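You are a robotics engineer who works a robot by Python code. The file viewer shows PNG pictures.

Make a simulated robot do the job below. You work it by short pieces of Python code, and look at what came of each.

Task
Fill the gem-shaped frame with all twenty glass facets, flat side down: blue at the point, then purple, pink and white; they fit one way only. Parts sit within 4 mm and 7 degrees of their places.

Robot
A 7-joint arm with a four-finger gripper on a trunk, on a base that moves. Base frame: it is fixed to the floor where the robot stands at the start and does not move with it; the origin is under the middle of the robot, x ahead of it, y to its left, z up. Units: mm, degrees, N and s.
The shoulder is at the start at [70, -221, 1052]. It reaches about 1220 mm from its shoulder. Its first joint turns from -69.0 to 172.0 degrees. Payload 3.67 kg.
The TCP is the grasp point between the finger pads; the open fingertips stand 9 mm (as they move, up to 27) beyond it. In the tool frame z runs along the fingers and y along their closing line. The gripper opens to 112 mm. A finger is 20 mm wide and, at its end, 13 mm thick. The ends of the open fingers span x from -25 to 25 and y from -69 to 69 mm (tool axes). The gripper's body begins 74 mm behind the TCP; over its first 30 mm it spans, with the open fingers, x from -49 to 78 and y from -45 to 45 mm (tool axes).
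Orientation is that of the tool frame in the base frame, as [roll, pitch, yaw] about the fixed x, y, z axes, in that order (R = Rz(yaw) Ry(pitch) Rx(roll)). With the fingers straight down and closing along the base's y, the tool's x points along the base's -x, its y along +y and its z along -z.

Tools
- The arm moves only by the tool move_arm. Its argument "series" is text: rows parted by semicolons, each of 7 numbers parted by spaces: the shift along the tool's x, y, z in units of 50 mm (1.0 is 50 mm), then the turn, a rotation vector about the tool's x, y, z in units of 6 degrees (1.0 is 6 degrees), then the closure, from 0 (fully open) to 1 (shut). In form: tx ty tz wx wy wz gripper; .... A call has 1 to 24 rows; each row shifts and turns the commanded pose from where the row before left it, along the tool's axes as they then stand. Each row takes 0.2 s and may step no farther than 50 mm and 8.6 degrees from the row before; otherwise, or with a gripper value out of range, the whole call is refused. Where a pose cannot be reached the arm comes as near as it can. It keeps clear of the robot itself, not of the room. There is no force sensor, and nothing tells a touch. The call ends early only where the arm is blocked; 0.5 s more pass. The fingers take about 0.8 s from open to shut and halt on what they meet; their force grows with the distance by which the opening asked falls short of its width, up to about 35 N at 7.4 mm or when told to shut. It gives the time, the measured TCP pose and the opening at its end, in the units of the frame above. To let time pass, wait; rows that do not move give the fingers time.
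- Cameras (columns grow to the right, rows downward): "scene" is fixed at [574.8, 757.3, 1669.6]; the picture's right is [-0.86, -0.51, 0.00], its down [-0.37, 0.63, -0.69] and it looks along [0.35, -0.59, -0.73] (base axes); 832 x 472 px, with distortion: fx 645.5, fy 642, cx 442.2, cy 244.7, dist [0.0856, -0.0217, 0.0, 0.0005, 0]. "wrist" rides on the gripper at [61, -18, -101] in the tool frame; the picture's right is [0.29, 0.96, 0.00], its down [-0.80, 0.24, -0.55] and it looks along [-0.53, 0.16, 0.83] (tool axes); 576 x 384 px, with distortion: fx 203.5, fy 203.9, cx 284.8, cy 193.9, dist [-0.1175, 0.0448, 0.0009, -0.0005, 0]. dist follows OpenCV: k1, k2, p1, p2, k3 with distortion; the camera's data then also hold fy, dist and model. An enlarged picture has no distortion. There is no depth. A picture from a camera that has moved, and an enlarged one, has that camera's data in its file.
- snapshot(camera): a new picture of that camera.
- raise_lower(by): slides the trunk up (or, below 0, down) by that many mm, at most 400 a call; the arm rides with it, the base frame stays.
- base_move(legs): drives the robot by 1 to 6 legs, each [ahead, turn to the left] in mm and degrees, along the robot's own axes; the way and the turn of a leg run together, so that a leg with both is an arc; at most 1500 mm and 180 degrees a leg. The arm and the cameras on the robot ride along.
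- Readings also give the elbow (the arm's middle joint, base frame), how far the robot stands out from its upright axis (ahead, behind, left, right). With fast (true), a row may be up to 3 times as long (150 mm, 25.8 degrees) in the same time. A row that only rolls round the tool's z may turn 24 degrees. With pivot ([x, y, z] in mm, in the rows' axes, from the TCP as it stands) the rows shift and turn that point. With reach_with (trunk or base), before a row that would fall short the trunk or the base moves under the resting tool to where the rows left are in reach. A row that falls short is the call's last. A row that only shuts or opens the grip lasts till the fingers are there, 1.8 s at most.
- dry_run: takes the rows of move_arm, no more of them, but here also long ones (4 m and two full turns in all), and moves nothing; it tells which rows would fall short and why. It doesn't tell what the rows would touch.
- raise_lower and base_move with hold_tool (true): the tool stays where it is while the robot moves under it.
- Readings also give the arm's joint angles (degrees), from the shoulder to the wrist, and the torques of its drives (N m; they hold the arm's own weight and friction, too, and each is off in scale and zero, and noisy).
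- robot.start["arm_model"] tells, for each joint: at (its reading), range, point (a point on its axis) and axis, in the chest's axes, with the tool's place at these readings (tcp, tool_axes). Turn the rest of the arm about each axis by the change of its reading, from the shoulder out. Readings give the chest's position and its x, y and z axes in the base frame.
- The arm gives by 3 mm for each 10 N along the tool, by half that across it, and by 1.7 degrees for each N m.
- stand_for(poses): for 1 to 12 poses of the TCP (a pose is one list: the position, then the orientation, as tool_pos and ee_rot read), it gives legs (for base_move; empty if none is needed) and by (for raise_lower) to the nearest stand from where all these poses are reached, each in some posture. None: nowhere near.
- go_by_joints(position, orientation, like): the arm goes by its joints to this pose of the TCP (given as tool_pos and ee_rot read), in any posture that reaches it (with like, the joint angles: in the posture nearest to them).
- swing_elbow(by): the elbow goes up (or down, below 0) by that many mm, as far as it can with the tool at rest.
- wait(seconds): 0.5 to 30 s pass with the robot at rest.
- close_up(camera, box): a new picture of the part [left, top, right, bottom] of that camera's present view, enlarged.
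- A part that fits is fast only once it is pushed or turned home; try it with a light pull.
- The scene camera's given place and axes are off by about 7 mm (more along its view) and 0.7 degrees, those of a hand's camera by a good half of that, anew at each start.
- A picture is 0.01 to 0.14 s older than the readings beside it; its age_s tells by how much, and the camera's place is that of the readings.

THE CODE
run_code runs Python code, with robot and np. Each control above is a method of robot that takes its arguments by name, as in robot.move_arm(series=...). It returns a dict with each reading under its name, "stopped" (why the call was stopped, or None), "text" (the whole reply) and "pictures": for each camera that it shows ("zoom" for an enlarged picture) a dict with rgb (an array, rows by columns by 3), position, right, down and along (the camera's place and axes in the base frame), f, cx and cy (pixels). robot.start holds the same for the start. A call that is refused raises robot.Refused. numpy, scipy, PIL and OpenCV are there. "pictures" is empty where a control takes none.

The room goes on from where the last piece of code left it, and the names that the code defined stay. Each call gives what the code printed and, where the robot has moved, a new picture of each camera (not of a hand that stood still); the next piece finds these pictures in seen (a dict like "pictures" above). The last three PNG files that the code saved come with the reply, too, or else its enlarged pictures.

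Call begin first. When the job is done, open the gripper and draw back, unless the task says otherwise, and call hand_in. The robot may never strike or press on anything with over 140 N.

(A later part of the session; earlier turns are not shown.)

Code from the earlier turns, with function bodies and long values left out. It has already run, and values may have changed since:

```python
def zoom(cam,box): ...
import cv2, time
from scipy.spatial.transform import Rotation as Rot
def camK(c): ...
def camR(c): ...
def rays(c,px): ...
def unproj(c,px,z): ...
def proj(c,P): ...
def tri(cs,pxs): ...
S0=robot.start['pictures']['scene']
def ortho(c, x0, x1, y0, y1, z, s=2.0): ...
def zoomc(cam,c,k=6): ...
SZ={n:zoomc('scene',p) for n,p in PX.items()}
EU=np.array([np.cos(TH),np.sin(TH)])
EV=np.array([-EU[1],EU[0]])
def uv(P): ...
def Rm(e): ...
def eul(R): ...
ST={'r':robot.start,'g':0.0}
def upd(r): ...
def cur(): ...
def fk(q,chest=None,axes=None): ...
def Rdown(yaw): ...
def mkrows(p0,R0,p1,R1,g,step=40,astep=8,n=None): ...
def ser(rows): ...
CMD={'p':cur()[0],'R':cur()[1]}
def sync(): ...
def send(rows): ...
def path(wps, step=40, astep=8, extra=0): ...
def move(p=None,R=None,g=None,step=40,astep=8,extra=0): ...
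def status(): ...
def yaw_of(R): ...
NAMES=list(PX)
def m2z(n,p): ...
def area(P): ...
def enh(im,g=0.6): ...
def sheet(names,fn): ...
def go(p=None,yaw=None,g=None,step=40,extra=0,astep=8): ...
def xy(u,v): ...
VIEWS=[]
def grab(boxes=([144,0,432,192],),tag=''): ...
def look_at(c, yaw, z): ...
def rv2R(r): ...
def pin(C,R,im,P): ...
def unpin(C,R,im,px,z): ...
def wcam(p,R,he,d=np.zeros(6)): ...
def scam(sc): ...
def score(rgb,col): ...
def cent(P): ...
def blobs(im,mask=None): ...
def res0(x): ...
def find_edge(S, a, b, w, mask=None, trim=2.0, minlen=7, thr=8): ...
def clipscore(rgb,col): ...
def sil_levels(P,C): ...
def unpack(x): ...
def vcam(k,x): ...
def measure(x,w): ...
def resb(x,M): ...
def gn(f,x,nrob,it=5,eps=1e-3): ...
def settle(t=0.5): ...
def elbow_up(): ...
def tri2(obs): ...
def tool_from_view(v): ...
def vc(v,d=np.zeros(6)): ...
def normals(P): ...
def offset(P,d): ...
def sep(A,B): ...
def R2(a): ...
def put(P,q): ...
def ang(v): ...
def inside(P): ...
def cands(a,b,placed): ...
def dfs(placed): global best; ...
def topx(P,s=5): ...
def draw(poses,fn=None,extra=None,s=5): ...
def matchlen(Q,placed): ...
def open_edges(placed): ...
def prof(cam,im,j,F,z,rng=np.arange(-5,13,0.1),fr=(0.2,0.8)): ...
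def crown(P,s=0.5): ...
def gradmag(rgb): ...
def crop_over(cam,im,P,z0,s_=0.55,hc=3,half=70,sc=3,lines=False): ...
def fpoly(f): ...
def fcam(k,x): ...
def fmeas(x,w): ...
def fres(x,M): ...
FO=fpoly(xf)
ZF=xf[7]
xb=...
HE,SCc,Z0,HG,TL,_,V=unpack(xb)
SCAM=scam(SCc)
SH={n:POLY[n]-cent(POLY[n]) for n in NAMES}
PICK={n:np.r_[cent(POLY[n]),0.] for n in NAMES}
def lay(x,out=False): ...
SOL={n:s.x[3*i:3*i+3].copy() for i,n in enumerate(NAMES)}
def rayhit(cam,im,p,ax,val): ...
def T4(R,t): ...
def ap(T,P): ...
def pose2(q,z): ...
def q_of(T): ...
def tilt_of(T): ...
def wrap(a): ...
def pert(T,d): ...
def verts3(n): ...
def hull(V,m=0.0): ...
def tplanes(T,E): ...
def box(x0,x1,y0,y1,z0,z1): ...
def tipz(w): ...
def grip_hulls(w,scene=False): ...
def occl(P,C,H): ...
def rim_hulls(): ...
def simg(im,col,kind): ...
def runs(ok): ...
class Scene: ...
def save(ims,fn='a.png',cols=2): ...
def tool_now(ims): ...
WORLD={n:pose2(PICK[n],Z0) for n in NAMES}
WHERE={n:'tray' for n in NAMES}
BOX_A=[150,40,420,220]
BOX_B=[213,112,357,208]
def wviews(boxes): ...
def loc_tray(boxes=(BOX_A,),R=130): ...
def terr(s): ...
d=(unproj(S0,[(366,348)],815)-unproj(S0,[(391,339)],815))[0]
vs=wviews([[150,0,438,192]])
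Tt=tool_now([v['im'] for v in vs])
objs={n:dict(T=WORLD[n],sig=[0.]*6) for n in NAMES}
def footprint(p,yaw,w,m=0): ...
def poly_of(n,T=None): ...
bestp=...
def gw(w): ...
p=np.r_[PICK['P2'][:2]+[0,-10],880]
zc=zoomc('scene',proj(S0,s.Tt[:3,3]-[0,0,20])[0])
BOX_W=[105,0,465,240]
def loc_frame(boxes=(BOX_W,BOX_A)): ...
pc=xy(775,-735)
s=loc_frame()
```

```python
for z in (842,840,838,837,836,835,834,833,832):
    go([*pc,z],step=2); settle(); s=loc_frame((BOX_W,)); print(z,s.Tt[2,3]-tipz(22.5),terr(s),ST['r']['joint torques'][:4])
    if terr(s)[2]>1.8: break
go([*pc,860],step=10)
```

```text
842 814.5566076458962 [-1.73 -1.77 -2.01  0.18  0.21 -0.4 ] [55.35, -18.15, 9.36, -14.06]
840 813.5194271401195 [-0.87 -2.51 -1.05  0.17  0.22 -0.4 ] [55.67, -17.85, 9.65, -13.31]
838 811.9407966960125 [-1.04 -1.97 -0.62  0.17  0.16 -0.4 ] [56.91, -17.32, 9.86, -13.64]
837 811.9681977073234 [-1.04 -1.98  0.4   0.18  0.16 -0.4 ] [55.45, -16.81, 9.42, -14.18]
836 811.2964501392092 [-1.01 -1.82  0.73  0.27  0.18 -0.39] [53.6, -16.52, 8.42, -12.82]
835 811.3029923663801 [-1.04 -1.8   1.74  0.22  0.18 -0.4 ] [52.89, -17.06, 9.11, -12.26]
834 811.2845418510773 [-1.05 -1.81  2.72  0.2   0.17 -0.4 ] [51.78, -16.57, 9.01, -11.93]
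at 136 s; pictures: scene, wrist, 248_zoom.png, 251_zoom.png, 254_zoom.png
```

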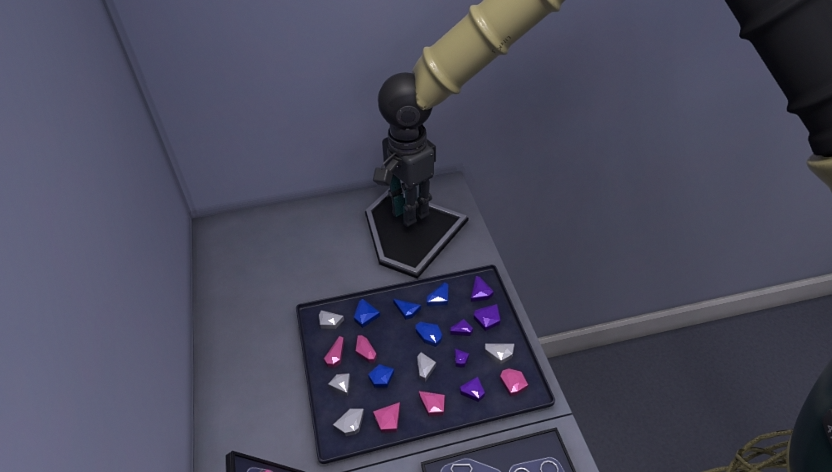

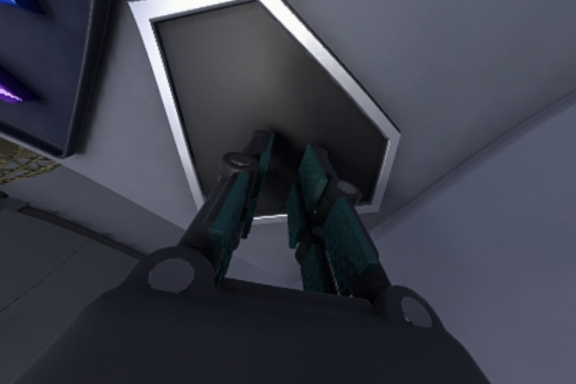

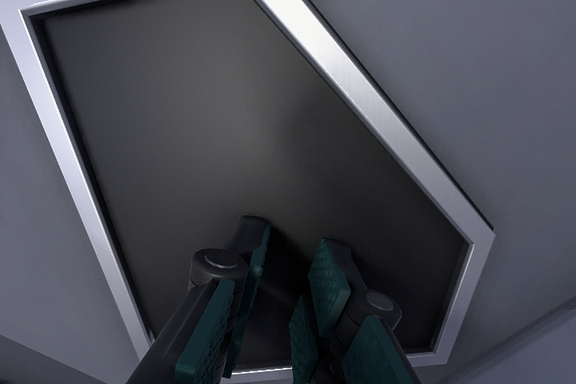

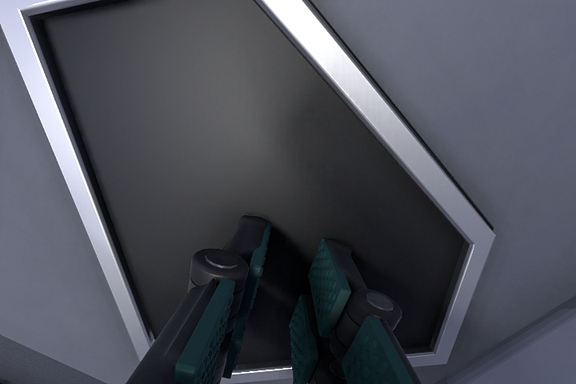

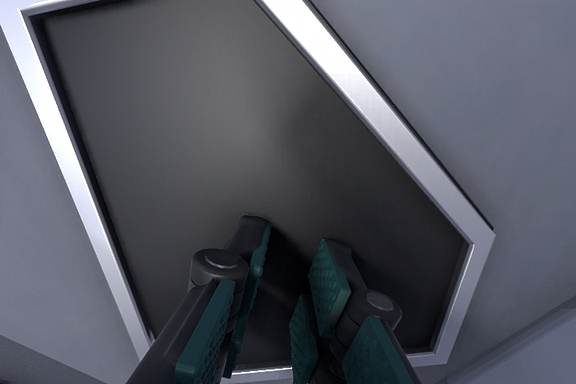

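```python
ZFL=811.2; WALLV=-862
lib2=r'''
def ext_in(P,x0,x1,sgn):
    # extreme sgn*y of polygon within strip, and its x
    c=[p for p in P if x0<=p[0]<=x1]
    for a,b in zip(P,np.roll(P,-1,0)):
        for x in(x0,x1):
            if (a[0]-x)*(b[0]-x)<0: c.append(a+(b-a)*(x-a[0])/(b[0]-a[0]))
    if not c: return None
    c=np.array(c); return c[np.argmax(sgn*c[:,1])]
def grasps(n):
    # 2D grip frame: x = tool x, y = -tool y (seen from above, right handed). returns piece pose in it
    P0=SH[n]; out=[]
    for j in range(len(P0)):
        e=P0[(j+1)%len(P0)]-P0[j]
        if np.linalg.norm(e)<9: continue
        th=-ang(e); P=P0@R2(th).T; k=int(P[:,1].argmax()); ya=P[j,1]
        opts=[('pad',x) for x in np.arange(-18,18.1,2)]
        xs=np.arange(-5,5.01,0.1)-P[k,0]; df=[]
        for x in xs:
            A,B=ext_in(P+[x,0],5,25,1),ext_in(P+[x,0],-25,-5,1); df.append(1e3 if A is None or B is None else abs(A[1]-B[1]))
        if min(df)<0.15 and abs(xs[np.argmin(df)]+P[k,0])<3.5: opts.append(('slot',xs[np.argmin(df)]))
        for kind,x in opts:
            Q=P+[x,0]; a,b=Q[j,0],Q[(j+1)%len(Q),0]; iv=[(max(a,l),min(b,h)) for l,h in((-25,-5),(5,25)) if min(b,h)-max(a,l)>2]
            if not iv: continue
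            lo,hi=iv[0][0],iv[-1][1]
            if kind=='pad':
                if not 7.5<=abs(Q[k,0])<=22.5: continue
                yt=Q[k,1]; xv=Q[k,0]
            else: yt=ext_in(Q,5,25,1)[1]; xv=Q[k,0]
            m=min(xv-lo,hi-xv)
            if m<3: continue
            w=yt-ya; y=-(yt+ya)/2
            for fl in(0,1):
                q=np.array([x,y,th]) if fl==0 else np.array([-x,-y,th+180])
                out.append(dict(n=n,j=j,kind=kind,w=w,m=m,q=q,wo=w+2*(Q[k,1]-yt),com=abs(x-xv),span=hi-lo))
    return out
def tool_for(qp,qg):
    # piece pose qp in world, qg in grip frame -> tool xy, yaw(look direction)
    a=qp[2]-qg[2]; return qp[:2]-R2(a)@qg[:2], wrap(a+180)
def hmap(P,Ts):
    # top height (abs z) of resting things under points P
    h=np.full(len(P),ZFL); nO=normals(FO); d=((nO*FO).sum(1)-P@nO.T).min(1); h[(d>-0.5)&(d<8.9)]=ZF+0.3
    for n,T in Ts.items():
        E=tplanes(T,HULL[n]); up=E[:,2]>0.3; side=abs(E[:,2])<=0.3
        ins=((np.c_[P,np.full(len(P),T[2,3]+8)]@E[side,:3].T+E[side,3]).max(1)<0.7)
        if ins.any(): h[ins]=np.maximum(h[ins],(-(P[ins]@E[up,:2].T+E[up,3])/E[up,2]).min(1)+0.3)
    return h
def tip_pts(w,op=3):
    X,Y=np.meshgrid(np.r_[np.linspace(5,25,9),np.linspace(-25,-5,9)],np.arange(0,13+op+.1,1.6)); X=X.ravel();Y=Y.ravel()
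    return np.r_[np.c_[X,w/2+Y],np.c_[X,-w/2-Y]]
BODY=np.array([(-49,-22),(-49,22),(-33,-47),(-33,47),(33,-47),(33,47),(92,-8),(92,42),(50,45)]+[(46*np.cos(a),46*np.sin(a)) for a in np.arange(12)*np.pi/6],float)
def wall_clear(p,yaw): return uv(BODY@R2(yaw+180).T+p[:2])[:,1].min()-WALLV
def unwrap_yaw(y,lo=-262,hi=52): return [a for a in(y-360,y,y+360) if lo<=a<=hi]
def plan(n,placed,goal=None,top=5):
    out=[]; qp=q_of(WORLD[n]); qs=SOL[n] if goal is None else goal
    others=[poly_of(m) for m in NAMES if m!=n and m not in placed and np.linalg.norm(WORLD[m][:2,3]-qp[:2])<110]
    for g in GR[n]:
        p0,y0=tool_for(qp,g['q']); p1,y1=tool_for(qs,g['q']); Y0,Y1=unwrap_yaw(y0),unwrap_yaw(y1)
        if not Y0 or not Y1: continue
        wc=wall_clear(p1,y1)
        if wc<4: continue
        F=footprint(p0,y0,g['wo']+9); cl=min([sep(f,o) for f in F for o in others]+[20])
        q=uv(np.vstack(F)); cl=min(cl,(q-TRAY[0]).min(),(TRAY[1]-q).min())
        if cl<1.5: continue
        tip=hmap(tip_pts(g['w'])@R2(y1+180).T+p1,placed).max()-ZFL
        cost=0.6*max(tip-6,0)-0.5*min(g['m'],9)+0.12*abs(g['q'][0])+0.1*g['com']-0.05*min(g['span'],30)+(0 if g['kind']=='slot' else 0.5)+max(0,12-wc)*0.3+max(0,4-cl)*0.5
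        out.append(dict(g,y0=Y0[0],y1=Y1[0],p0=p0,p1=p1,wc=wc,cl=cl,tip=tip,cost=cost))
    out.sort(key=lambda g:g['cost']); return out[:top]
def gstr(g): return '%s e%d %s w%.1f m%.1f x%.0f com%.0f span%.0f | yaw %.0f->%.0f wall%.0f tray%.1f tip%.1f cost%.1f'%(g['n'],g['j'],g['kind'],g['w'],g['m'],g['q'][0],g['com'],g['span'],g['y0'],g['y1'],g['wc'],g['cl'],g['tip'],g['cost'])
'''
exec(lib2)
HULL={n:hull(verts3(n)) for n in NAMES}; GR={n:grasps(n) for n in NAMES}
tc=uv(unpin(*SCAM,{'f':645.5,'cx':442.2,'cy':244.7},[(297,305),(495,266),(553,403),(320,462)],814)); print(tc)
TRAY=(tc.min(0)+12,tc.max(0)-12)
ORDER=['B3','B2','B1','B5','B4','U2','U1','U3','U4','U5','P3','P4','P1','P5','P2','W4','W5','W2','W1','W3']
pl_={}
for n in ORDER:
    gs=plan(n,pl_,top=2); print(len(GR[n]),' || '.join(gstr(g) for g in gs)); pl_[n]=pose2(SOL[n],ZFL)
```

```text
[[1001.79 -591.16]
 [ 654.77 -590.14]
 [ 655.67 -311.24]
 [1000.47 -307.91]]
42 
64 B2 e2 pad w28.0 m16.4 x6 com3 span47 | yaw 15->-91 wall95 tray2.7 tip14.3 cost1.1 || B2 e2 pad w28.0 m14.4 x8 com3 span45 | yaw 15->-91 wall93 tray1.7 tip14.3 cost1.8
60 B1 e0 pad w39.2 m8.2 x-14 com3 span20 | yaw -69->-53 wall76 tray1.6 tip14.3 cost3.5 || B1 e0 pad w39.2 m8.2 x14 com3 span20 | yaw -249->-233 wall30 tray1.6 tip14.3 cost3.5
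116 B5 e0 pad w37.7 m7.4 x-16 com2 span18 | yaw -28->-130 wall130 tray8.1 tip5.0 cost-2.0 || B5 e0 pad w37.7 m7.4 x16 com2 span18 | yaw -208->50 wall130 tray8.1 tip5.0 cost-2.0
82 B4 e1 pad w33.7 m8.2 x6 com7 span19 | yaw 8->50 wall94 tray7.3 tip14.3 cost1.9 || B4 e1 pad w33.7 m8.2 x-6 com7 span19 | yaw -172->-130 wall94 tray7.3 tip14.3 cost1.9
68 U2 e1 pad w25.3 m12.3 x10 com2 span32 | yaw 26->-44 wall137 tray2.8 tip14.3 cost1.5 || U2 e1 pad w25.3 m12.3 x-10 com2 span32 | yaw -154->-224 wall94 tray2.8 tip14.3 cost1.5
72 
72 U3 e4 pad w38.4 m3.8 x0 com13 span39 | yaw -130->-131 wall63 tray6.5 tip14.3 cost3.3 || U3 e4 pad w38.4 m3.8 x-0 com13 span39 | yaw 50->49 wall63 tray6.5 tip14.3 cost3.3
44 U4 e4 slot w17.3 m9.9 x2 com5 span26 | yaw -57->-47 wall113 tray9.0 tip14.3 cost-0.1 || U4 e4 slot w17.3 m9.9 x-2 com5 span26 | yaw -237->-227 wall69 tray9.0 tip14.3 cost-0.1
68 U5 e4 pad w31.0 m12.2 x8 com3 span32 | yaw -116->-224 wall110 tray3.6 tip14.3 cost0.9 || U5 e4 pad w31.0 m12.2 x6 com3 span32 | yaw -116->-224 wall108 tray3.0 tip14.3 cost1.0
42 
48 P4 e4 slot w29.4 m12.5 x0 com3 span29 | yaw -34->-147 wall169 tray6.1 tip14.3 cost-0.6 || P4 e4 slot w29.4 m12.5 x-0 com3 span29 | yaw -214->33 wall169 tray6.1 tip14.3 cost-0.6
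40 
84 
24 P2 e3 slot w22.7 m12.1 x-2 com2 span33 | yaw -208->-71 wall115 tray9.4 tip14.3 cost-0.6 || P2 e3 slot w22.7 m12.1 x2 com2 span33 | yaw -28->-251 wall67 tray9.4 tip14.3 cost-0.6
60 W4 e3 slot w27.5 m22.0 x1 com0 span45 | yaw -149->-182 wall24 tray3.2 tip14.3 cost-0.5 || W4 e3 slot w27.5 m22.0 x-1 com0 span45 | yaw 31->-2 wall41 tray3.2 tip14.3 cost-0.5
24 W5 e5 pad w31.1 m9.0 x16 com0 span20 | yaw -100->5 wall130 tray3.5 tip14.3 cost2.1 || W5 e5 pad w31.1 m9.0 x14 com0 span20 | yaw -100->5 wall132 tray2.4 tip14.3 cost2.5
86 W2 e0 pad w29.3 m9.1 x-18 com4 span20 | yaw 5->-6 wall110 tray12.7 tip14.3 cost2.5 || W2 e0 pad w29.3 m9.1 x18 com4 span20 | yaw -175->-186 wall88 tray12.7 tip14.3 cost2.5
60 W1 e0 pad w38.7 m8.3 x14 com1 span19 | yaw -226->-104 wall62 tray2.4 tip14.3 cost2.9 || W1 e0 pad w38.7 m8.7 x16 com1 span18 | yaw -226->-104 wall61 tray2.4 tip14.3 cost3.0
66 W3 e0 slot w23.0 m14.3 x1 com2 span34 | yaw -52->-186 wall94 tray20.0 tip14.3 cost-0.7 || W3 e0 slot w23.0 m14.3 x-1 com2 span34 | yaw -232->-6 wall116 tray20.0 tip14.3 cost-0.7
at 136 s; pictures: none, as the robot has not moved
```

```python
def orthouv(cam,im,u0,u1,v0,v1,z,s=4):
    U,Vv=np.meshgrid(np.arange(u1,u0,-1/s),np.arange(v1,v0,-1/s),indexing='ij')
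    P=np.c_[U.ravel()[:,None]*EU+Vv.ravel()[:,None]*EV,np.full(U.size,z)]; px=pin(*cam,im,P).reshape(U.shape+(2,)).astype(np.float32)
    return cv2.remap(im['rgb'],px[...,0],px[...,1],cv2.INTER_CUBIC)
ims=[enh(orthouv(vcam(k,xb),VIEWS[k]['ims'][0],650,800,-610,-500,814,5)) for k in(5,6,13)]+[enh(orthouv(SCAM,SZ['U1'],650,800,-610,-500,814,5))]
for im in ims:
    for v in range(-610,-500,10): cv2.line(im,((-500-v)*5,0),((-500-v)*5,12),(255,255,0),1)
    for u in range(650,800,10): cv2.line(im,(0,(800-u)*5),(12,(800-u)*5),(255,255,0),1)
save(ims,'a.png',4)
for n in('B3','U1','P3','P1','P5'):
    qp=q_of(WORLD[n]); print(n,uv(qp[None,:2]))
    for g in GR[n]:
        if g['kind']=='slot' or abs(abs(g['q'][0])-10)<1:
            p0,y0=tool_for(qp,g['q']); p1,y1=tool_for(SOL[n],g['q']); F=footprint(p0,y0,g['wo']+6); q=uv(np.vstack(F))
            print('  ',g['j'],g['kind'],'m%.1f x%.0f y0 %.0f y1 %.0f wall %.0f'%(g['m'],g['q'][0],y0,y1,wall_clear(p1,y1)),min((round(sep(f,poly_of(m)),1),m) for f in F for m in NAMES if m!=n),q.min(0))
```

```text
B3 [[ 766.84 -549.98]]
   2 pad m8.2 x-10 y0 119 y1 -92 wall 87 (np.float64(7.6), 'B2') [ 727.67 -593.95]
   2 pad m8.2 x10 y0 -61 y1 88 wall 51 (np.float64(7.6), 'B2') [ 727.67 -593.95]
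   4 pad m15.9 x-10 y0 -103 y1 46 wall 83 (np.float64(6.8), 'B2') [ 735.03 -581.19]
   4 pad m15.9 x10 y0 77 y1 -134 wall 83 (np.float64(6.8), 'B2') [ 735.03 -581.19]
   4 pad m14.1 x10 y0 -103 y1 46 wall 83 (np.float64(4.2), 'U1') [ 718.01 -591.68]
   4 pad m14.1 x-10 y0 77 y1 -134 wall 83 (np.float64(4.2), 'U1') [ 718.01 -591.68]
   4 slot m17.4 x-1 y0 -103 y1 46 wall 85 (np.float64(10.0), 'U1') [ 727.27 -589.84]
   4 slot m17.4 x1 y0 77 y1 -134 wall 85 (np.float64(10.0), 'U1') [ 727.27 -589.84]
U1 [[ 695.69 -543.96]]
   0 pad m7.4 x-10 y0 41 y1 -65 wall 36 (np.float64(4.2), 'U3') [ 657.02 -589.81]
   0 pad m7.4 x10 y0 -139 y1 115 wall -11 (np.float64(4.2), 'U3') [ 657.02 -589.81]
   0 pad m12.5 x10 y0 41 y1 -65 wall 17 (np.float64(4.8), 'U3') [ 676.95 -591.51]
   0 pad m12.5 x-10 y0 -139 y1 115 wall -30 (np.float64(4.8), 'U3') [ 676.95 -591.51]
   0 slot m12.5 x-0 y0 41 y1 -65 wall 26 (np.float64(-1.8), 'U3') [ 666.8  -590.64]
   0 slot m12.5 x0 y0 -139 y1 115 wall -22 (np.float64(-1.8), 'U3') [ 666.8  -590.64]
   2 pad m7.6 x-10 y0 155 y1 49 wall 22 (np.float64(1.0), 'B3') [ 662.48 -586.83]
   2 pad m7.6 x10 y0 -25 y1 -131 wall 22 (np.float64(1.0), 'B3') [ 662.48 -586.83]
   2 slot m9.9 x6 y0 155 y1 49 wall 27 (np.float64(1.5), 'U3') [ 650.75 -574.44]
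   2 slot m9.9 x-6 y0 -25 y1 -131 wall 27 (np.float64(1.5), 'U3') [ 650.75 -574.44]
   4 pad m17.2 x-10 y0 -71 y1 -176 wall 8 (np.float64(-7.1), 'U3') [ 654.86 -570.26]
   4 pad m17.2 x10 y0 109 y1 4 wall 18 (np.float64(-7.1), 'U3') [ 654.86 -570.26]
   4 pad m12.8 x10 y0 -71 y1 -176 wall 21 (np.float64(12.9), 'U3') [ 645.94 -588.15]
   4 pad m12.8 x-10 y0 109 y1 4 wall 31 (np.float64(12.9), 'U3') [ 645.94 -588.15]
   4 slot m21.6 x-3 y0 -71 y1 -176 wall 11 (np.float64(-0.5), 'U3') [ 651.9  -577.92]
   4 slot m21.6 x3 y0 109 y1 4 wall 21 (np.float64(-0.5), 'U3') [ 651.9  -577.92]
P3 [[ 895.85 -349.55]]
   1 pad m8.1 x10 y0 118 y1 -93 wall -1 (np.float64(-1.6), 'W5') [ 862.17 -375.73]
   1 pad m8.1 x-10 y0 -62 y1 87 wall -37 (np.float64(-1.6), 'W5') [ 862.17 -375.73]
   1 slot m17.0 x-4 y0 118 y1 -93 wall 6 (np.float64(-1.3), 'W5') [ 853.7  -388.98]
   1 slot m17.0 x4 y0 -62 y1 87 wall -29 (np.float64(-1.3), 'W5') [ 853.7  -388.98]
   2 pad m9.2 x-10 y0 -128 y1 22 wall 4 (np.float64(-5.7), 'W5') [ 876.56 -382.74]
   2 pad m9.2 x10 y0 52 y1 -158 wall 4 (np.float64(-5.7), 'W5') [ 876.56 -382.74]
P1 [[ 953.52 -479.49]]
   1 pad m3.1 x-10 y0 24 y1 105 wall -27 (np.float64(-2.7), 'P2') [ 903.77 -527.81]
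   1 pad m3.1 x10 y0 -156 y1 -75 wall 20 (np.float64(-2.7), 'P2') [ 903.77 -527.81]
   1 pad m3.1 x10 y0 24 y1 105 wall -9 (np.float64(1.0), 'W2') [ 922.3  -535.33]
   1 pad m3.1 x-10 y0 -156 y1 -75 wall 38 (np.float64(1.0), 'W2') [ 922.3  -535.33]
   5 pad m5.8 x10 y0 -84 y1 -2 wall 19 (np.float64(-10.1), 'P2') [ 907.7  -522.52]
   5 pad m5.8 x-10 y0 96 y1 178 wall 2 (np.float64(-10.1), 'P2') [ 907.7  -522.52]
   5 slot m8.4 x-9 y0 -84 y1 -2 wall 34 (np.float64(-3.1), 'W2') [ 919.62 -509.36]
   5 slot m8.4 x9 y0 96 y1 178 wall 17 (np.float64(-3.1), 'W2') [ 919.62 -509.36]
P5 [[ 700.79 -361.14]]
   0 pad m6.9 x-10 y0 -34 y1 157 wall 27 (np.float64(16.9), 'U5') [ 661.46 -381.99]
   0 pad m6.9 x10 y0 146 y1 -23 wall 62 (np.float64(16.9), 'U5') [ 661.46 -381.99]
   2 pad m3.5 x-10 y0 65 y1 -105 wall 74 (np.float64(-1.2), 'W4') [ 656.44 -408.71]
   2 pad m3.5 x10 y0 -115 y1 75 wall 49 (np.float64(-1.2), 'W4') [ 656.44 -408.71]
   4 pad m5.3 x-10 y0 -165 y1 25 wall 70 (np.float64(-5.4), 'W4') [ 670.78 -407.71]
   4 pad m5.3 x10 y0 15 y1 -155 wall 70 (np.float64(-5.4), 'W4') [ 670.78 -407.71]
   4 pad m4.7 x10 y0 -165 y1 25 wall 63 (np.float64(4.5), 'W4') [ 653.64 -397.41]
   4 pad m4.7 x-10 y0 15 y1 -155 wall 63 (np.float64(4.5), 'W4') [ 653.64 -397.41]
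   5 pad m4.5 x10 y0 -129 y1 62 wall 62 (np.float64(1.1), 'W4') [ 662.43 -401.06]
   5 pad m4.5 x-10 y0 51 y1 -118 wall 73 (np.float64(1.1), 'W4') [ 662.43 -401.06]
at 136 s; pictures: none, as the robot has not moved
```

View /workdir/runs/start0/a.png

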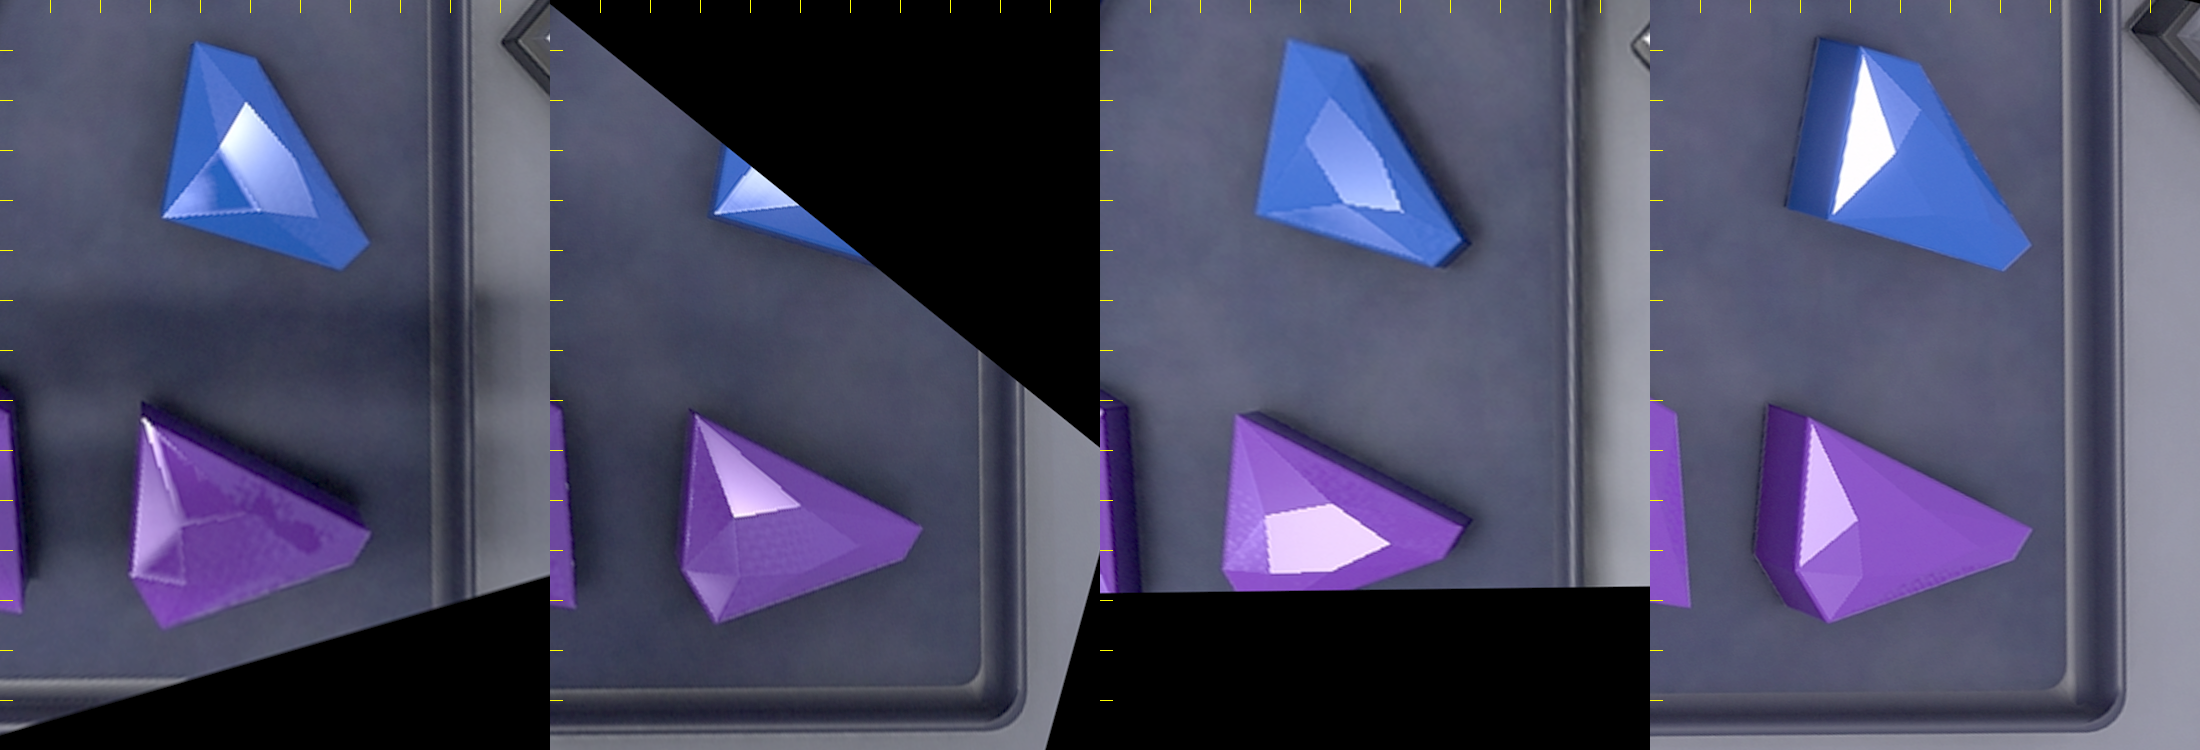

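```python
lib2=lib2.replace("lo=-262,hi=52","lo=-288,hi=22").replace("g['wo']+9","g['wo']+6").replace("if cl<1.5: continue","if cl<1.0: continue")
exec(lib2)
TRAY=(np.array([658,-592.]),np.array([998,-312.]))
pl_={}
for n in ORDER:
    gs=plan(n,pl_,top=2); print(n,' || '.join(gstr(g) for g in gs)); pl_[n]=pose2(SOL[n],ZFL)
G=[g for g in plan('B3',{},top=20) if g['kind']=='slot'][0]; print(gstr(G))
go([*CMD['p'][:2],890]); go([*G['p0'],890],-200,gw(G['wo']+7)); upd(robot.swing_elbow(by=250)); status()
go(None,G['y0']); go([*G['p0'],860],step=15); settle(); status()
```

```text
B3 B3 e4 slot w27.1 m17.4 x1 com1 span42 | yaw -283->-134 wall85 tray2.2 tip5.0 cost-4.9 || B3 e4 pad w31.7 m15.9 x10 com1 span33 | yaw -283->-134 wall83 tray6.8 tip5.0 cost-4.2
B2 B2 e2 pad w28.0 m16.4 x-6 com3 span47 | yaw -165->-271 wall58 tray5.2 tip14.3 cost0.4 || B2 e2 pad w28.0 m16.4 x6 com3 span47 | yaw 15->-91 wall95 tray5.2 tip14.3 cost0.4
B1 B1 e2 pad w41.1 m11.4 x6 com6 span35 | yaw -288->-272 wall22 tray2.2 tip14.3 cost1.7 || B1 e2 pad w41.1 m11.4 x-6 com6 span35 | yaw -108->-92 wall58 tray2.2 tip14.3 cost1.7
B5 B5 e0 pad w37.7 m7.4 x-16 com2 span18 | yaw -28->-130 wall130 tray8.4 tip5.0 cost-2.0 || B5 e0 pad w37.7 m7.4 x-18 com2 span16 | yaw -28->-130 wall130 tray6.4 tip5.0 cost-1.7
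B4 B4 e1 pad w33.7 m8.2 x-6 com7 span19 | yaw -172->-130 wall94 tray8.8 tip14.3 cost1.9 || B4 e1 pad w33.7 m8.2 x-8 com7 span18 | yaw -172->-130 wall94 tray8.8 tip14.3 cost2.2
U2 U2 e1 pad w25.3 m12.3 x-10 com2 span32 | yaw -154->-224 wall94 tray2.8 tip14.3 cost1.5 || U2 e1 pad w25.3 m8.9 x-12 com2 span20 | yaw -154->-224 wall92 tray4.8 tip14.3 cost1.6
U1 U1 e2 pad w39.9 m9.6 x8 com7 span39 | yaw -25->-131 wall23 tray3.8 tip14.3 cost1.3 || U1 e2 pad w39.9 m9.9 x6 com7 span39 | yaw -25->-131 wall23 tray3.2 tip14.3 cost1.3
U3 U3 e3 pad w41.7 m16.1 x4 com4 span33 | yaw -233->-233 wall16 tray6.0 tip14.3 cost0.3 || U3 e3 pad w41.7 m16.1 x-4 com4 span33 | yaw -53->-53 wall61 tray6.0 tip14.3 cost0.3
U4 U4 e4 slot w17.3 m9.9 x2 com5 span26 | yaw -57->-47 wall113 tray10.5 tip14.3 cost-0.1 || U4 e4 slot w17.3 m9.9 x-2 com5 span26 | yaw -237->-227 wall69 tray10.5 tip14.3 cost-0.1
U5 U5 e1 slot w26.8 m11.9 x1 com2 span28 | yaw 5->-102 wall137 tray4.0 tip14.3 cost-0.6 || U5 e1 slot w26.8 m11.9 x-1 com2 span28 | yaw -175->-282 wall110 tray4.0 tip14.3 cost-0.6
P3 
P4 P4 e4 slot w29.4 m12.5 x0 com3 span29 | yaw -34->-147 wall169 tray14.2 tip14.3 cost-0.6 || P4 e2 slot w30.0 m18.3 x0 com3 span39 | yaw -159->-272 wall127 tray2.5 tip14.3 cost0.1
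P1 
P5 P5 e0 pad w32.5 m6.9 x0 com8 span32 | yaw -34->-203 wall36 tray5.3 tip14.3 cost1.3 || P5 e0 pad w32.5 m6.9 x-0 com8 span32 | yaw -214->-23 wall71 tray5.3 tip14.3 cost1.3
P2 P2 e3 slot w22.7 m12.1 x-2 com2 span33 | yaw -208->-71 wall115 tray10.1 tip14.3 cost-0.6 || P2 e3 slot w22.7 m12.1 x2 com2 span33 | yaw -28->-251 wall67 tray10.1 tip14.3 cost-0.6
W4 W4 e3 slot w27.5 m22.0 x1 com0 span45 | yaw -149->-182 wall24 tray12.3 tip14.3 cost-0.9 || W4 e3 pad w31.2 m17.3 x-8 com0 span39 | yaw -149->-182 wall19 tray20.0 tip14.3 cost0.5
W5 W5 e5 slot w29.5 m12.7 x-2 com0 span33 | yaw -100->5 wall143 tray2.4 tip14.3 cost0.0 || W5 e5 slot w29.5 m12.7 x2 com0 span33 | yaw -280->-175 wall134 tray2.4 tip14.3 cost0.0
W2 W2 e1 slot w24.7 m14.3 x1 com4 span33 | yaw -240->-250 wall53 tray5.1 tip14.3 cost-0.5 || W2 e1 slot w24.7 m14.3 x-1 com4 span33 | yaw -60->-70 wall100 tray5.1 tip14.3 cost-0.5
W1 W1 e0 slot w32.3 m8.7 x-2 com1 span20 | yaw -46->-284 wall45 tray6.0 tip14.3 cost-0.1 || W1 e0 slot w32.3 m8.7 x2 com1 span20 | yaw -226->-104 wall70 tray6.0 tip14.3 cost-0.1
W3 W3 e0 slot w23.0 m14.3 x1 com2 span34 | yaw -52->-186 wall94 tray20.0 tip14.3 cost-0.7 || W3 e0 slot w23.0 m14.3 x-1 com2 span34 | yaw -232->-6 wall116 tray20.0 tip14.3 cost-0.7
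B3 e4 slot w27.1 m17.4 x1 com1 span42 | yaw -283->-134 wall85 tray2.2 tip5.0 cost-4.9
t 140.3 pos [928.3, 164.6, 890.0] rot [179.9, -0.2, -20.2] w 43.4 q [149.4, 14.1, 1.3, 112.7, 158.8, 38.1, 60.7] elb uvz [ 445. -504.] 1467.0 err [ 0.27  0.17 -0.3 ] [-0.29 -0.21 -0.5 ]
t 144.4 pos [927.6, 163.3, 860.0] rot [-180.0, -0.3, -102.8] w 43.4 q [146.7, 17.1, 3.6, 113.1, 151.5, 36.8, 149.5] elb uvz [ 457. -532.] 1448.0 err [-0.33 -1.63  0.4 ] [-0.29  0.07 -0.08]
at 144 s; pictures: scene, wrist
```

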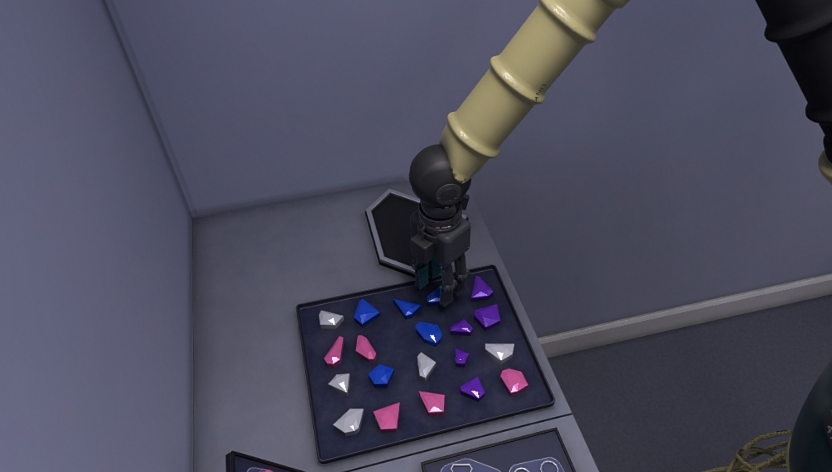

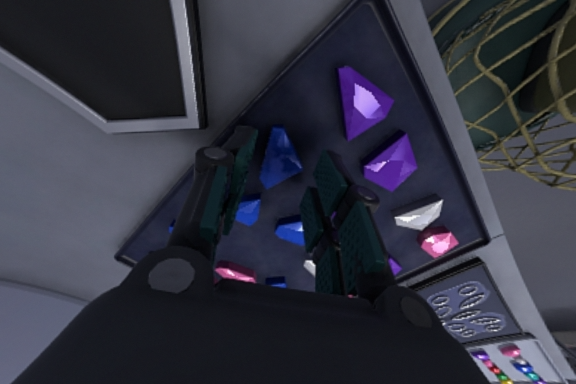

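```python
lib3=r'''
def Tcmd(): return T4(CMD['R'],CMD['p'])
def goT(T,g=None,step=5,astep=3,wait=0.5):
    y=CMD['yaw']; r=path([(T[:3,3],T[:3,:3],g)],step,astep); CMD['yaw']=y+wrap(yaw_of(T[:3,:3])-y)
    if 'out of reach' in r['text']: print(r['text']); sync(); raise RuntimeError('short')
    if wait: settle(wait)
def diff(Td,T): return np.r_[Td[:3,3]-T[:3,3],Rot.from_matrix(Td[:3,:3]@T[:3,:3].T).as_rotvec(degrees=True)]
def nudge(d,step=3,**k): goT(pert(Tcmd(),np.r_[d,np.zeros(6-len(d))]),step=step,**k)
def setw(w,wait=0.5,n=1):
    w0=112.3*(1-ST['g'])-0.3
    for i in range(n): ST['g']=gw(w0+(w-w0)*(i+1)/n); send([[0]*6+[ST['g']]])
    settle(wait)
def obs_tray(n=None,boxes=(BOX_A,),sig=(1.5,1.5,0,0,0,3),held=None,coarse=False,scene=False):
    vs=wviews(boxes); Tt=tool_now([v['im'] for v in vs]); c=ap(Tt,np.array([[30,0,40.]]))[0]
    if scene: vs.append({'kind':'scene','im':zoomc('scene',proj(S0,Tt[:3,3]-[0,0,25])[0])})
    objs={m:dict(T=WORLD[m],sig=[0.]*6) for m in NAMES if WHERE[m]=='tray' and np.linalg.norm(WORLD[m][:2,3]-c[:2])<150}
    if n: objs[n]=dict(T=WORLD[n],sig=list(sig)) if held is None else dict(T=held,sig=list(sig),held=True)
    s=Scene(Tt,ST['r']['width'],vs,objs,frame=False)
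    if coarse: s.fit((2.5,1.0)); s.coarse(n)
    return s.fit()
def grasp_T(G,d):
    p,y=tool_for(q_of(WORLD[G['n']]),G['q']); return T4(Rdown(y),[p[0],p[1],WORLD[G['n']][2,3]+HG-d+tipz(G['w'])])
def approach(G,d):
    n=G['n']; s=obs_tray(n,coarse=True); ok=s.nobs(n); print('seen',n,ok,q_of(s.Ts[n])-q_of(WORLD[n]))
    assert ok[0]>=0.6*ok[2] and ok[0]>=6
    WORLD[n]=s.Ts[n]; Td=grasp_T(G,d); e=diff(Td,s.Tt); nudge(np.r_[e[:2],0,e[3:]],wait=0); nudge([0,0,e[2]+10],step=6)
    s=obs_tray(n); WORLD[n]=s.Ts[n]; Td=grasp_T(G,d); e=diff(Td,s.Tt); print(' above',e)
    if np.linalg.norm(e[:2])>1.0: nudge(np.r_[e[:2],0,e[3:]],wait=0); e[:2]=0; e[3:]=0
    nudge(e+[0,0,0.8,0,0,0],step=2.5)
    for i in range(8):
        s=obs_tray(n); e=diff(Td,s.Tt); print(' at',e)
        if np.linalg.norm(e[:2])<0.8 and abs(e[2])<0.35 and abs(e[3:]).max()<0.5: break
        nudge(e*0.8)
    return s
'''
exec(lib3)
s=approach(G,4.0); status()
setw(G['w']-3.7,n=3); status()
s=obs_tray('B3',(BOX_A,BOX_B),sig=(2,2,1,2,2,4),scene=True); print(diff(s.Ts['B3'],WORLD['B3']),s.sdo('B3'),s.nobs('B3'),diff(grasp_T(G,4),s.Tt))
save([s.show(0),s.show(1),s.show(2,1.0)],'b.png')
```

```text
seen B3 (10, 10, 10) [0.21 0.   0.69]
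 above [ -0.44  -0.93 -10.53  -0.26   0.08   0.35]
 at [ 1.72  0.33 -1.04 -0.04 -0.33 -0.14]
 at [-0.33 -0.43 -0.33  0.02  0.43 -0.12]
t 149.4 pos [927.6, 165.3, 840.6] rot [-179.6, 0.1, -101.8] w 43.4 q [145.0, 17.0, 3.5, 113.4, 150.5, 34.4, 149.3] elb uvz [ 469. -536.] 1437.9 err [-0.43  2.04  0.79] [-0.13 -0.15 -0.04]
t 151.8 pos [927.4, 164.5, 839.1] rot [-179.8, 0.0, -101.7] w 26.8 q [145.0, 17.1, 3.5, 113.4, 150.5, 34.3, 149.3] elb uvz [ 466. -533.] 1438.9 err [-0.43  2.04  0.79] [-0.13 -0.15 -0.04]
[ 0.25 -0.78  0.07  0.38  0.31  0.2 ] [0.07 0.11 0.14 0.47 0.57 0.19] (32, 32, 32) [-0.35  0.4   0.   -0.01  0.35 -0.1 ]
at 152 s; pictures: scene, wrist, b.png
```

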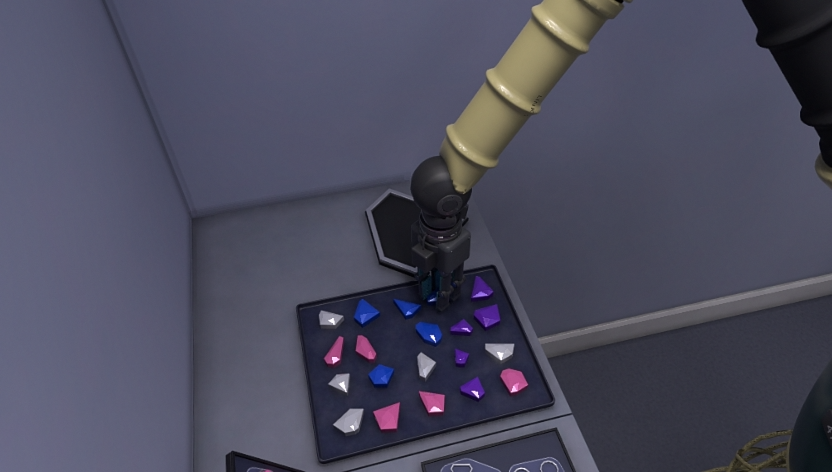

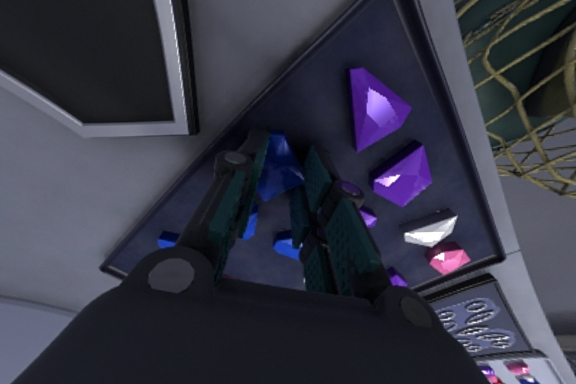

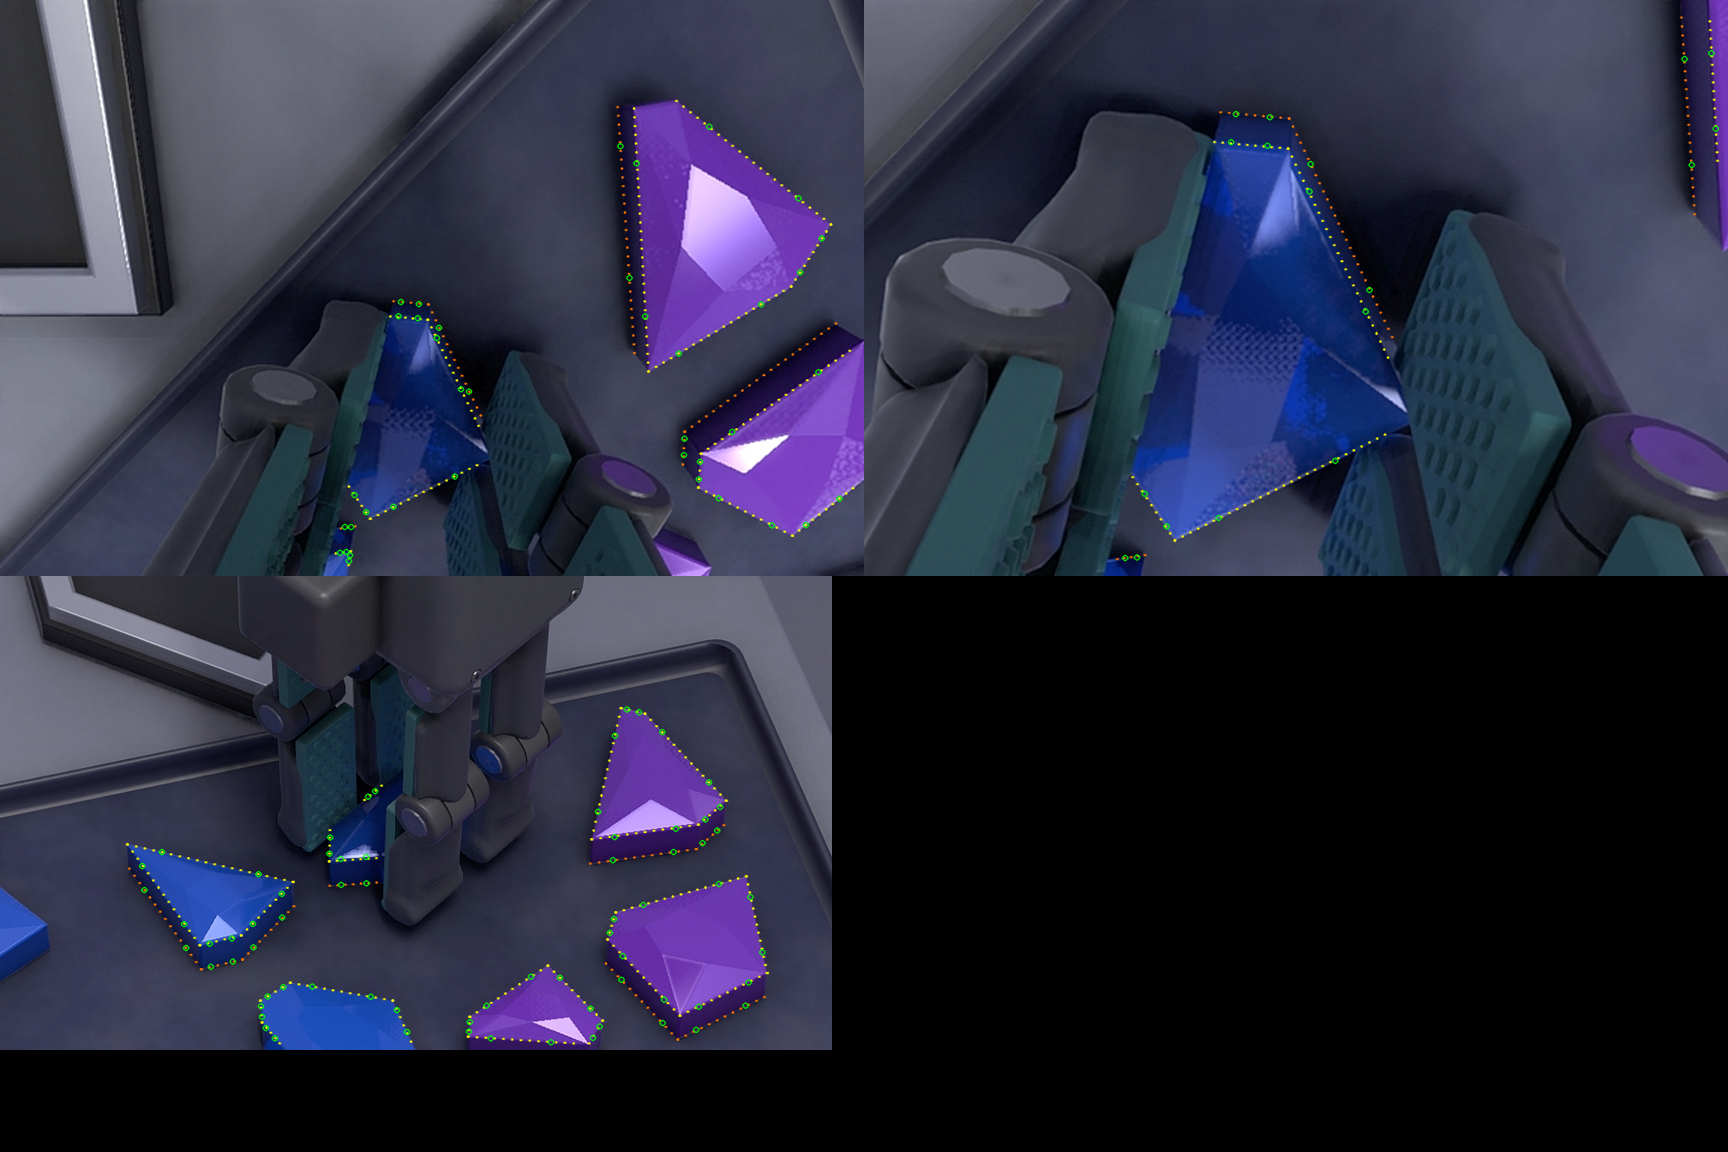

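```python
s=obs_tray('B3',(BOX_A,BOX_B),sig=(2,2,0.1,0.3,0.3,4)); H0=np.linalg.inv(s.Tt)@s.Ts['B3']; print(H0[:3,3])
nudge([0,0,20],step=5)
s=obs_tray('B3',(BOX_A,BOX_B),sig=(1,1,1,3,3,3),held=H0,scene=True); H1=np.linalg.inv(s.Tt)@s.Ts['B3']; print(diff(H1,H0),s.sdo('B3'),s.nobs('B3')); status()
save([s.show(1),s.show(2,1.0)],'c.png')
```

```text
[ 1.31 -1.97 32.63]
[-0.1   0.07  0.35 -0.45 -0.79 -0.12] [0.12 0.08 0.19 0.65 0.42 0.17] (32, 32, 32)
t 153.5 pos [925.3, 164.5, 859.3] rot [-179.8, 0.0, -101.7] w 26.8 q [146.9, 17.4, 3.7, 113.6, 150.9, 36.1, 149.0] elb uvz [ 455. -537.] 1449.9 err [-3.03 -0.66  0.29] [-0.19  0.06  0.07]
at 154 s; pictures: scene, wrist, c.png
```

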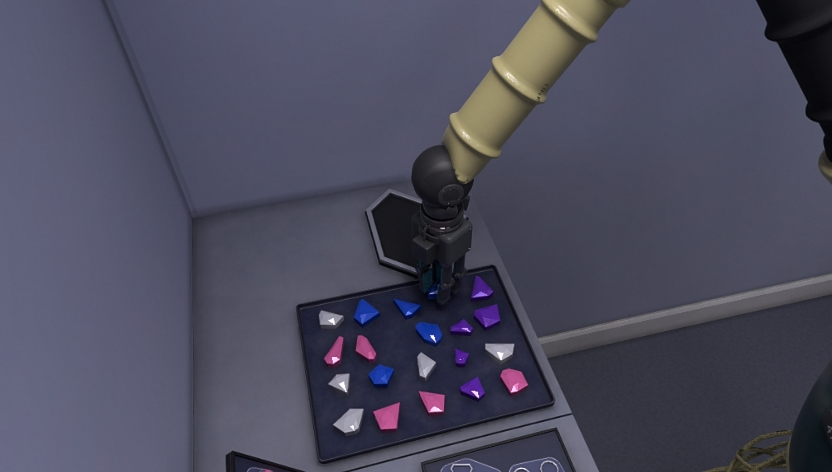

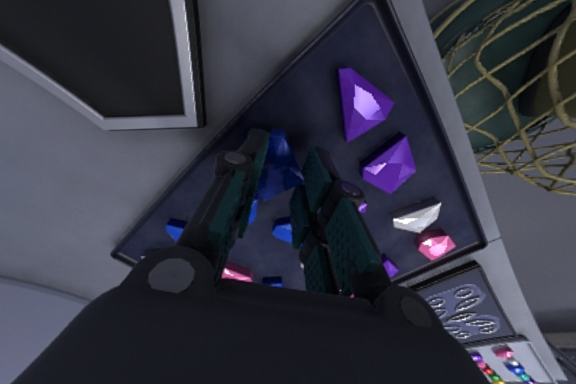

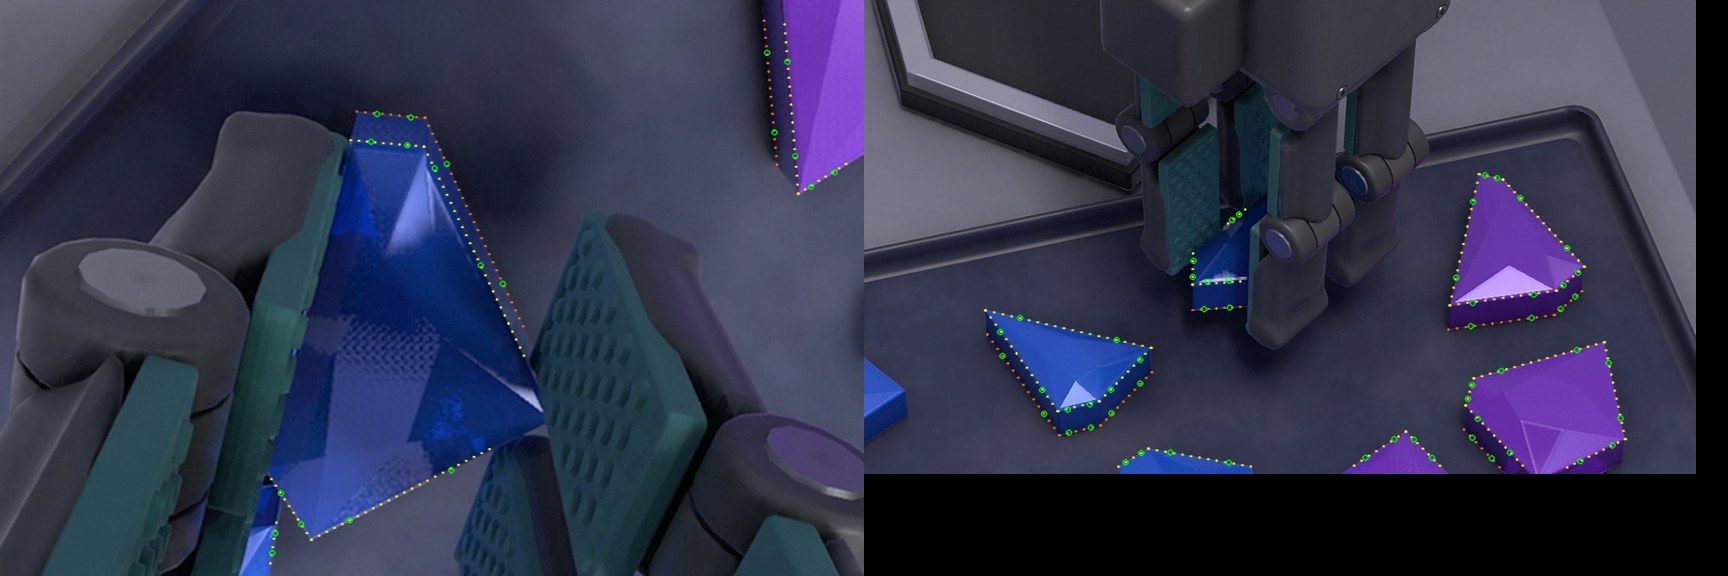

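```python
lib4=r'''
HELD={}
def placed(): return {m:WORLD[m] for m in NAMES if WHERE[m]=='frame'}
def obs_frame(boxes=(BOX_W,BOX_B),free=(),loose=0.12,scene=False,coarse=(),hsig=(.15,.15,.1,.3,.3,.3),ws=(2.0,1.0,0.6),fsig=(2,2,0,0,0,4)):
    vs=wviews(boxes); Tt=tool_now([v['im'] for v in vs])
    if scene: vs.append({'kind':'scene','im':zoomc('scene',proj(S0,Tt[:3,3]-[0,0,25])[0] if scene is True else scene)})
    objs={m:dict(T=T,sig=list(fsig) if m in free else [loose,loose,0,0,0,2*loose]) for m,T in placed().items()}
    for m,H in HELD.items(): objs[m]=dict(T=H,sig=list(hsig),held=True)
    Tt=pert(Tt,BIAS)
    s=Scene(Tt,ST['r']['width'],vs,objs,frame=True)
    # first lock the camera on the rim and the held piece alone
    s.measure(2.5); keep=np.isin(s.M[:,1],[-1]); M=s.M
    if keep.sum()>=12: s.M=M[keep]; s.solve()
    for m in coarse: print('coarse',m,s.coarse(m))
    return s.fit(ws if keep.sum()<12 else ws[1:2]+ws[1:],{m:1.5 for m in free})
def carry(p,yaw,z=885):
    go([*CMD['p'][:2],z],step=10)
    mid=xy(780,-590); ym=(CMD['yaw']+yaw)/2
    go([*mid,z],yaw,step=25); upd(robot.swing_elbow(by=250))
    go([*p,z],yaw,step=20); settle()
    if uv(np.array(ST['r']['elbow']))[0,1]<-700: upd(robot.swing_elbow(by=250))
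def rimclear(P):
    nO=normals(FO); return ((nO*FO).sum(1)-P@nO.T).min()-RIMW
def clears(n,T,Ts):
    P=poly_of(n,T); d={m:round(float(sep(P,poly_of(m,X))),2) for m,X in Ts.items() if m!=n and m!='F'}; d={m:v for m,v in d.items() if v<3}
    nO=normals(FO); c=((nO*FO).sum(1)-P@nO.T).min(0)-RIMW
    d.update({'r%d'%j:round(float(c[j]),2) for j in range(5) if c[j]<3}); return d
'''
exec(lib4); BIAS=np.zeros(6); RIMW=8.7
HELD['B3']=H0; WHERE['B3']='hand'
carry(G['p1']+3*EU,G['y1']); status()
go([*CMD['p'][:2],858],step=8); settle()
s=obs_frame(scene=True); print(s.x[:12],s.sd[:6],s.nobs('F'),s.nobs('B3'),diff(pose2(SOL['B3'],ZFL),s.Ts['B3']),s.x[12:])
save([s.show(0),s.show(1),s.show(2,1.0)],'a.png')
```

```text
t 163.8 pos [1016.5, -1.5, 885.2] rot [179.9, 0.1, 45.9] w 26.8 q [152.1, 35.3, -3.0, 105.9, 138.8, 47.9, -7.0] elb uvz [ 343. -661.] 1409.6 err [-1.89  1.01  0.4 ] [-0.21  0.07 -0.19]
[-0.12  0.13 -0.2   0.06 -0.14 -0.07 -0.01  0.03 -0.03  0.    0.    0.  ] [0.13 0.22 0.21 0.16 0.14 0.07] (36, 36, 36) (28, 32, 34) [ -1.42  -1.12 -13.84   0.42   0.3    0.31] [ 0.07 -0.13  0.07 -0.07 -0.09  0.1 ]
at 165 s; pictures: scene, wrist, a.png
```

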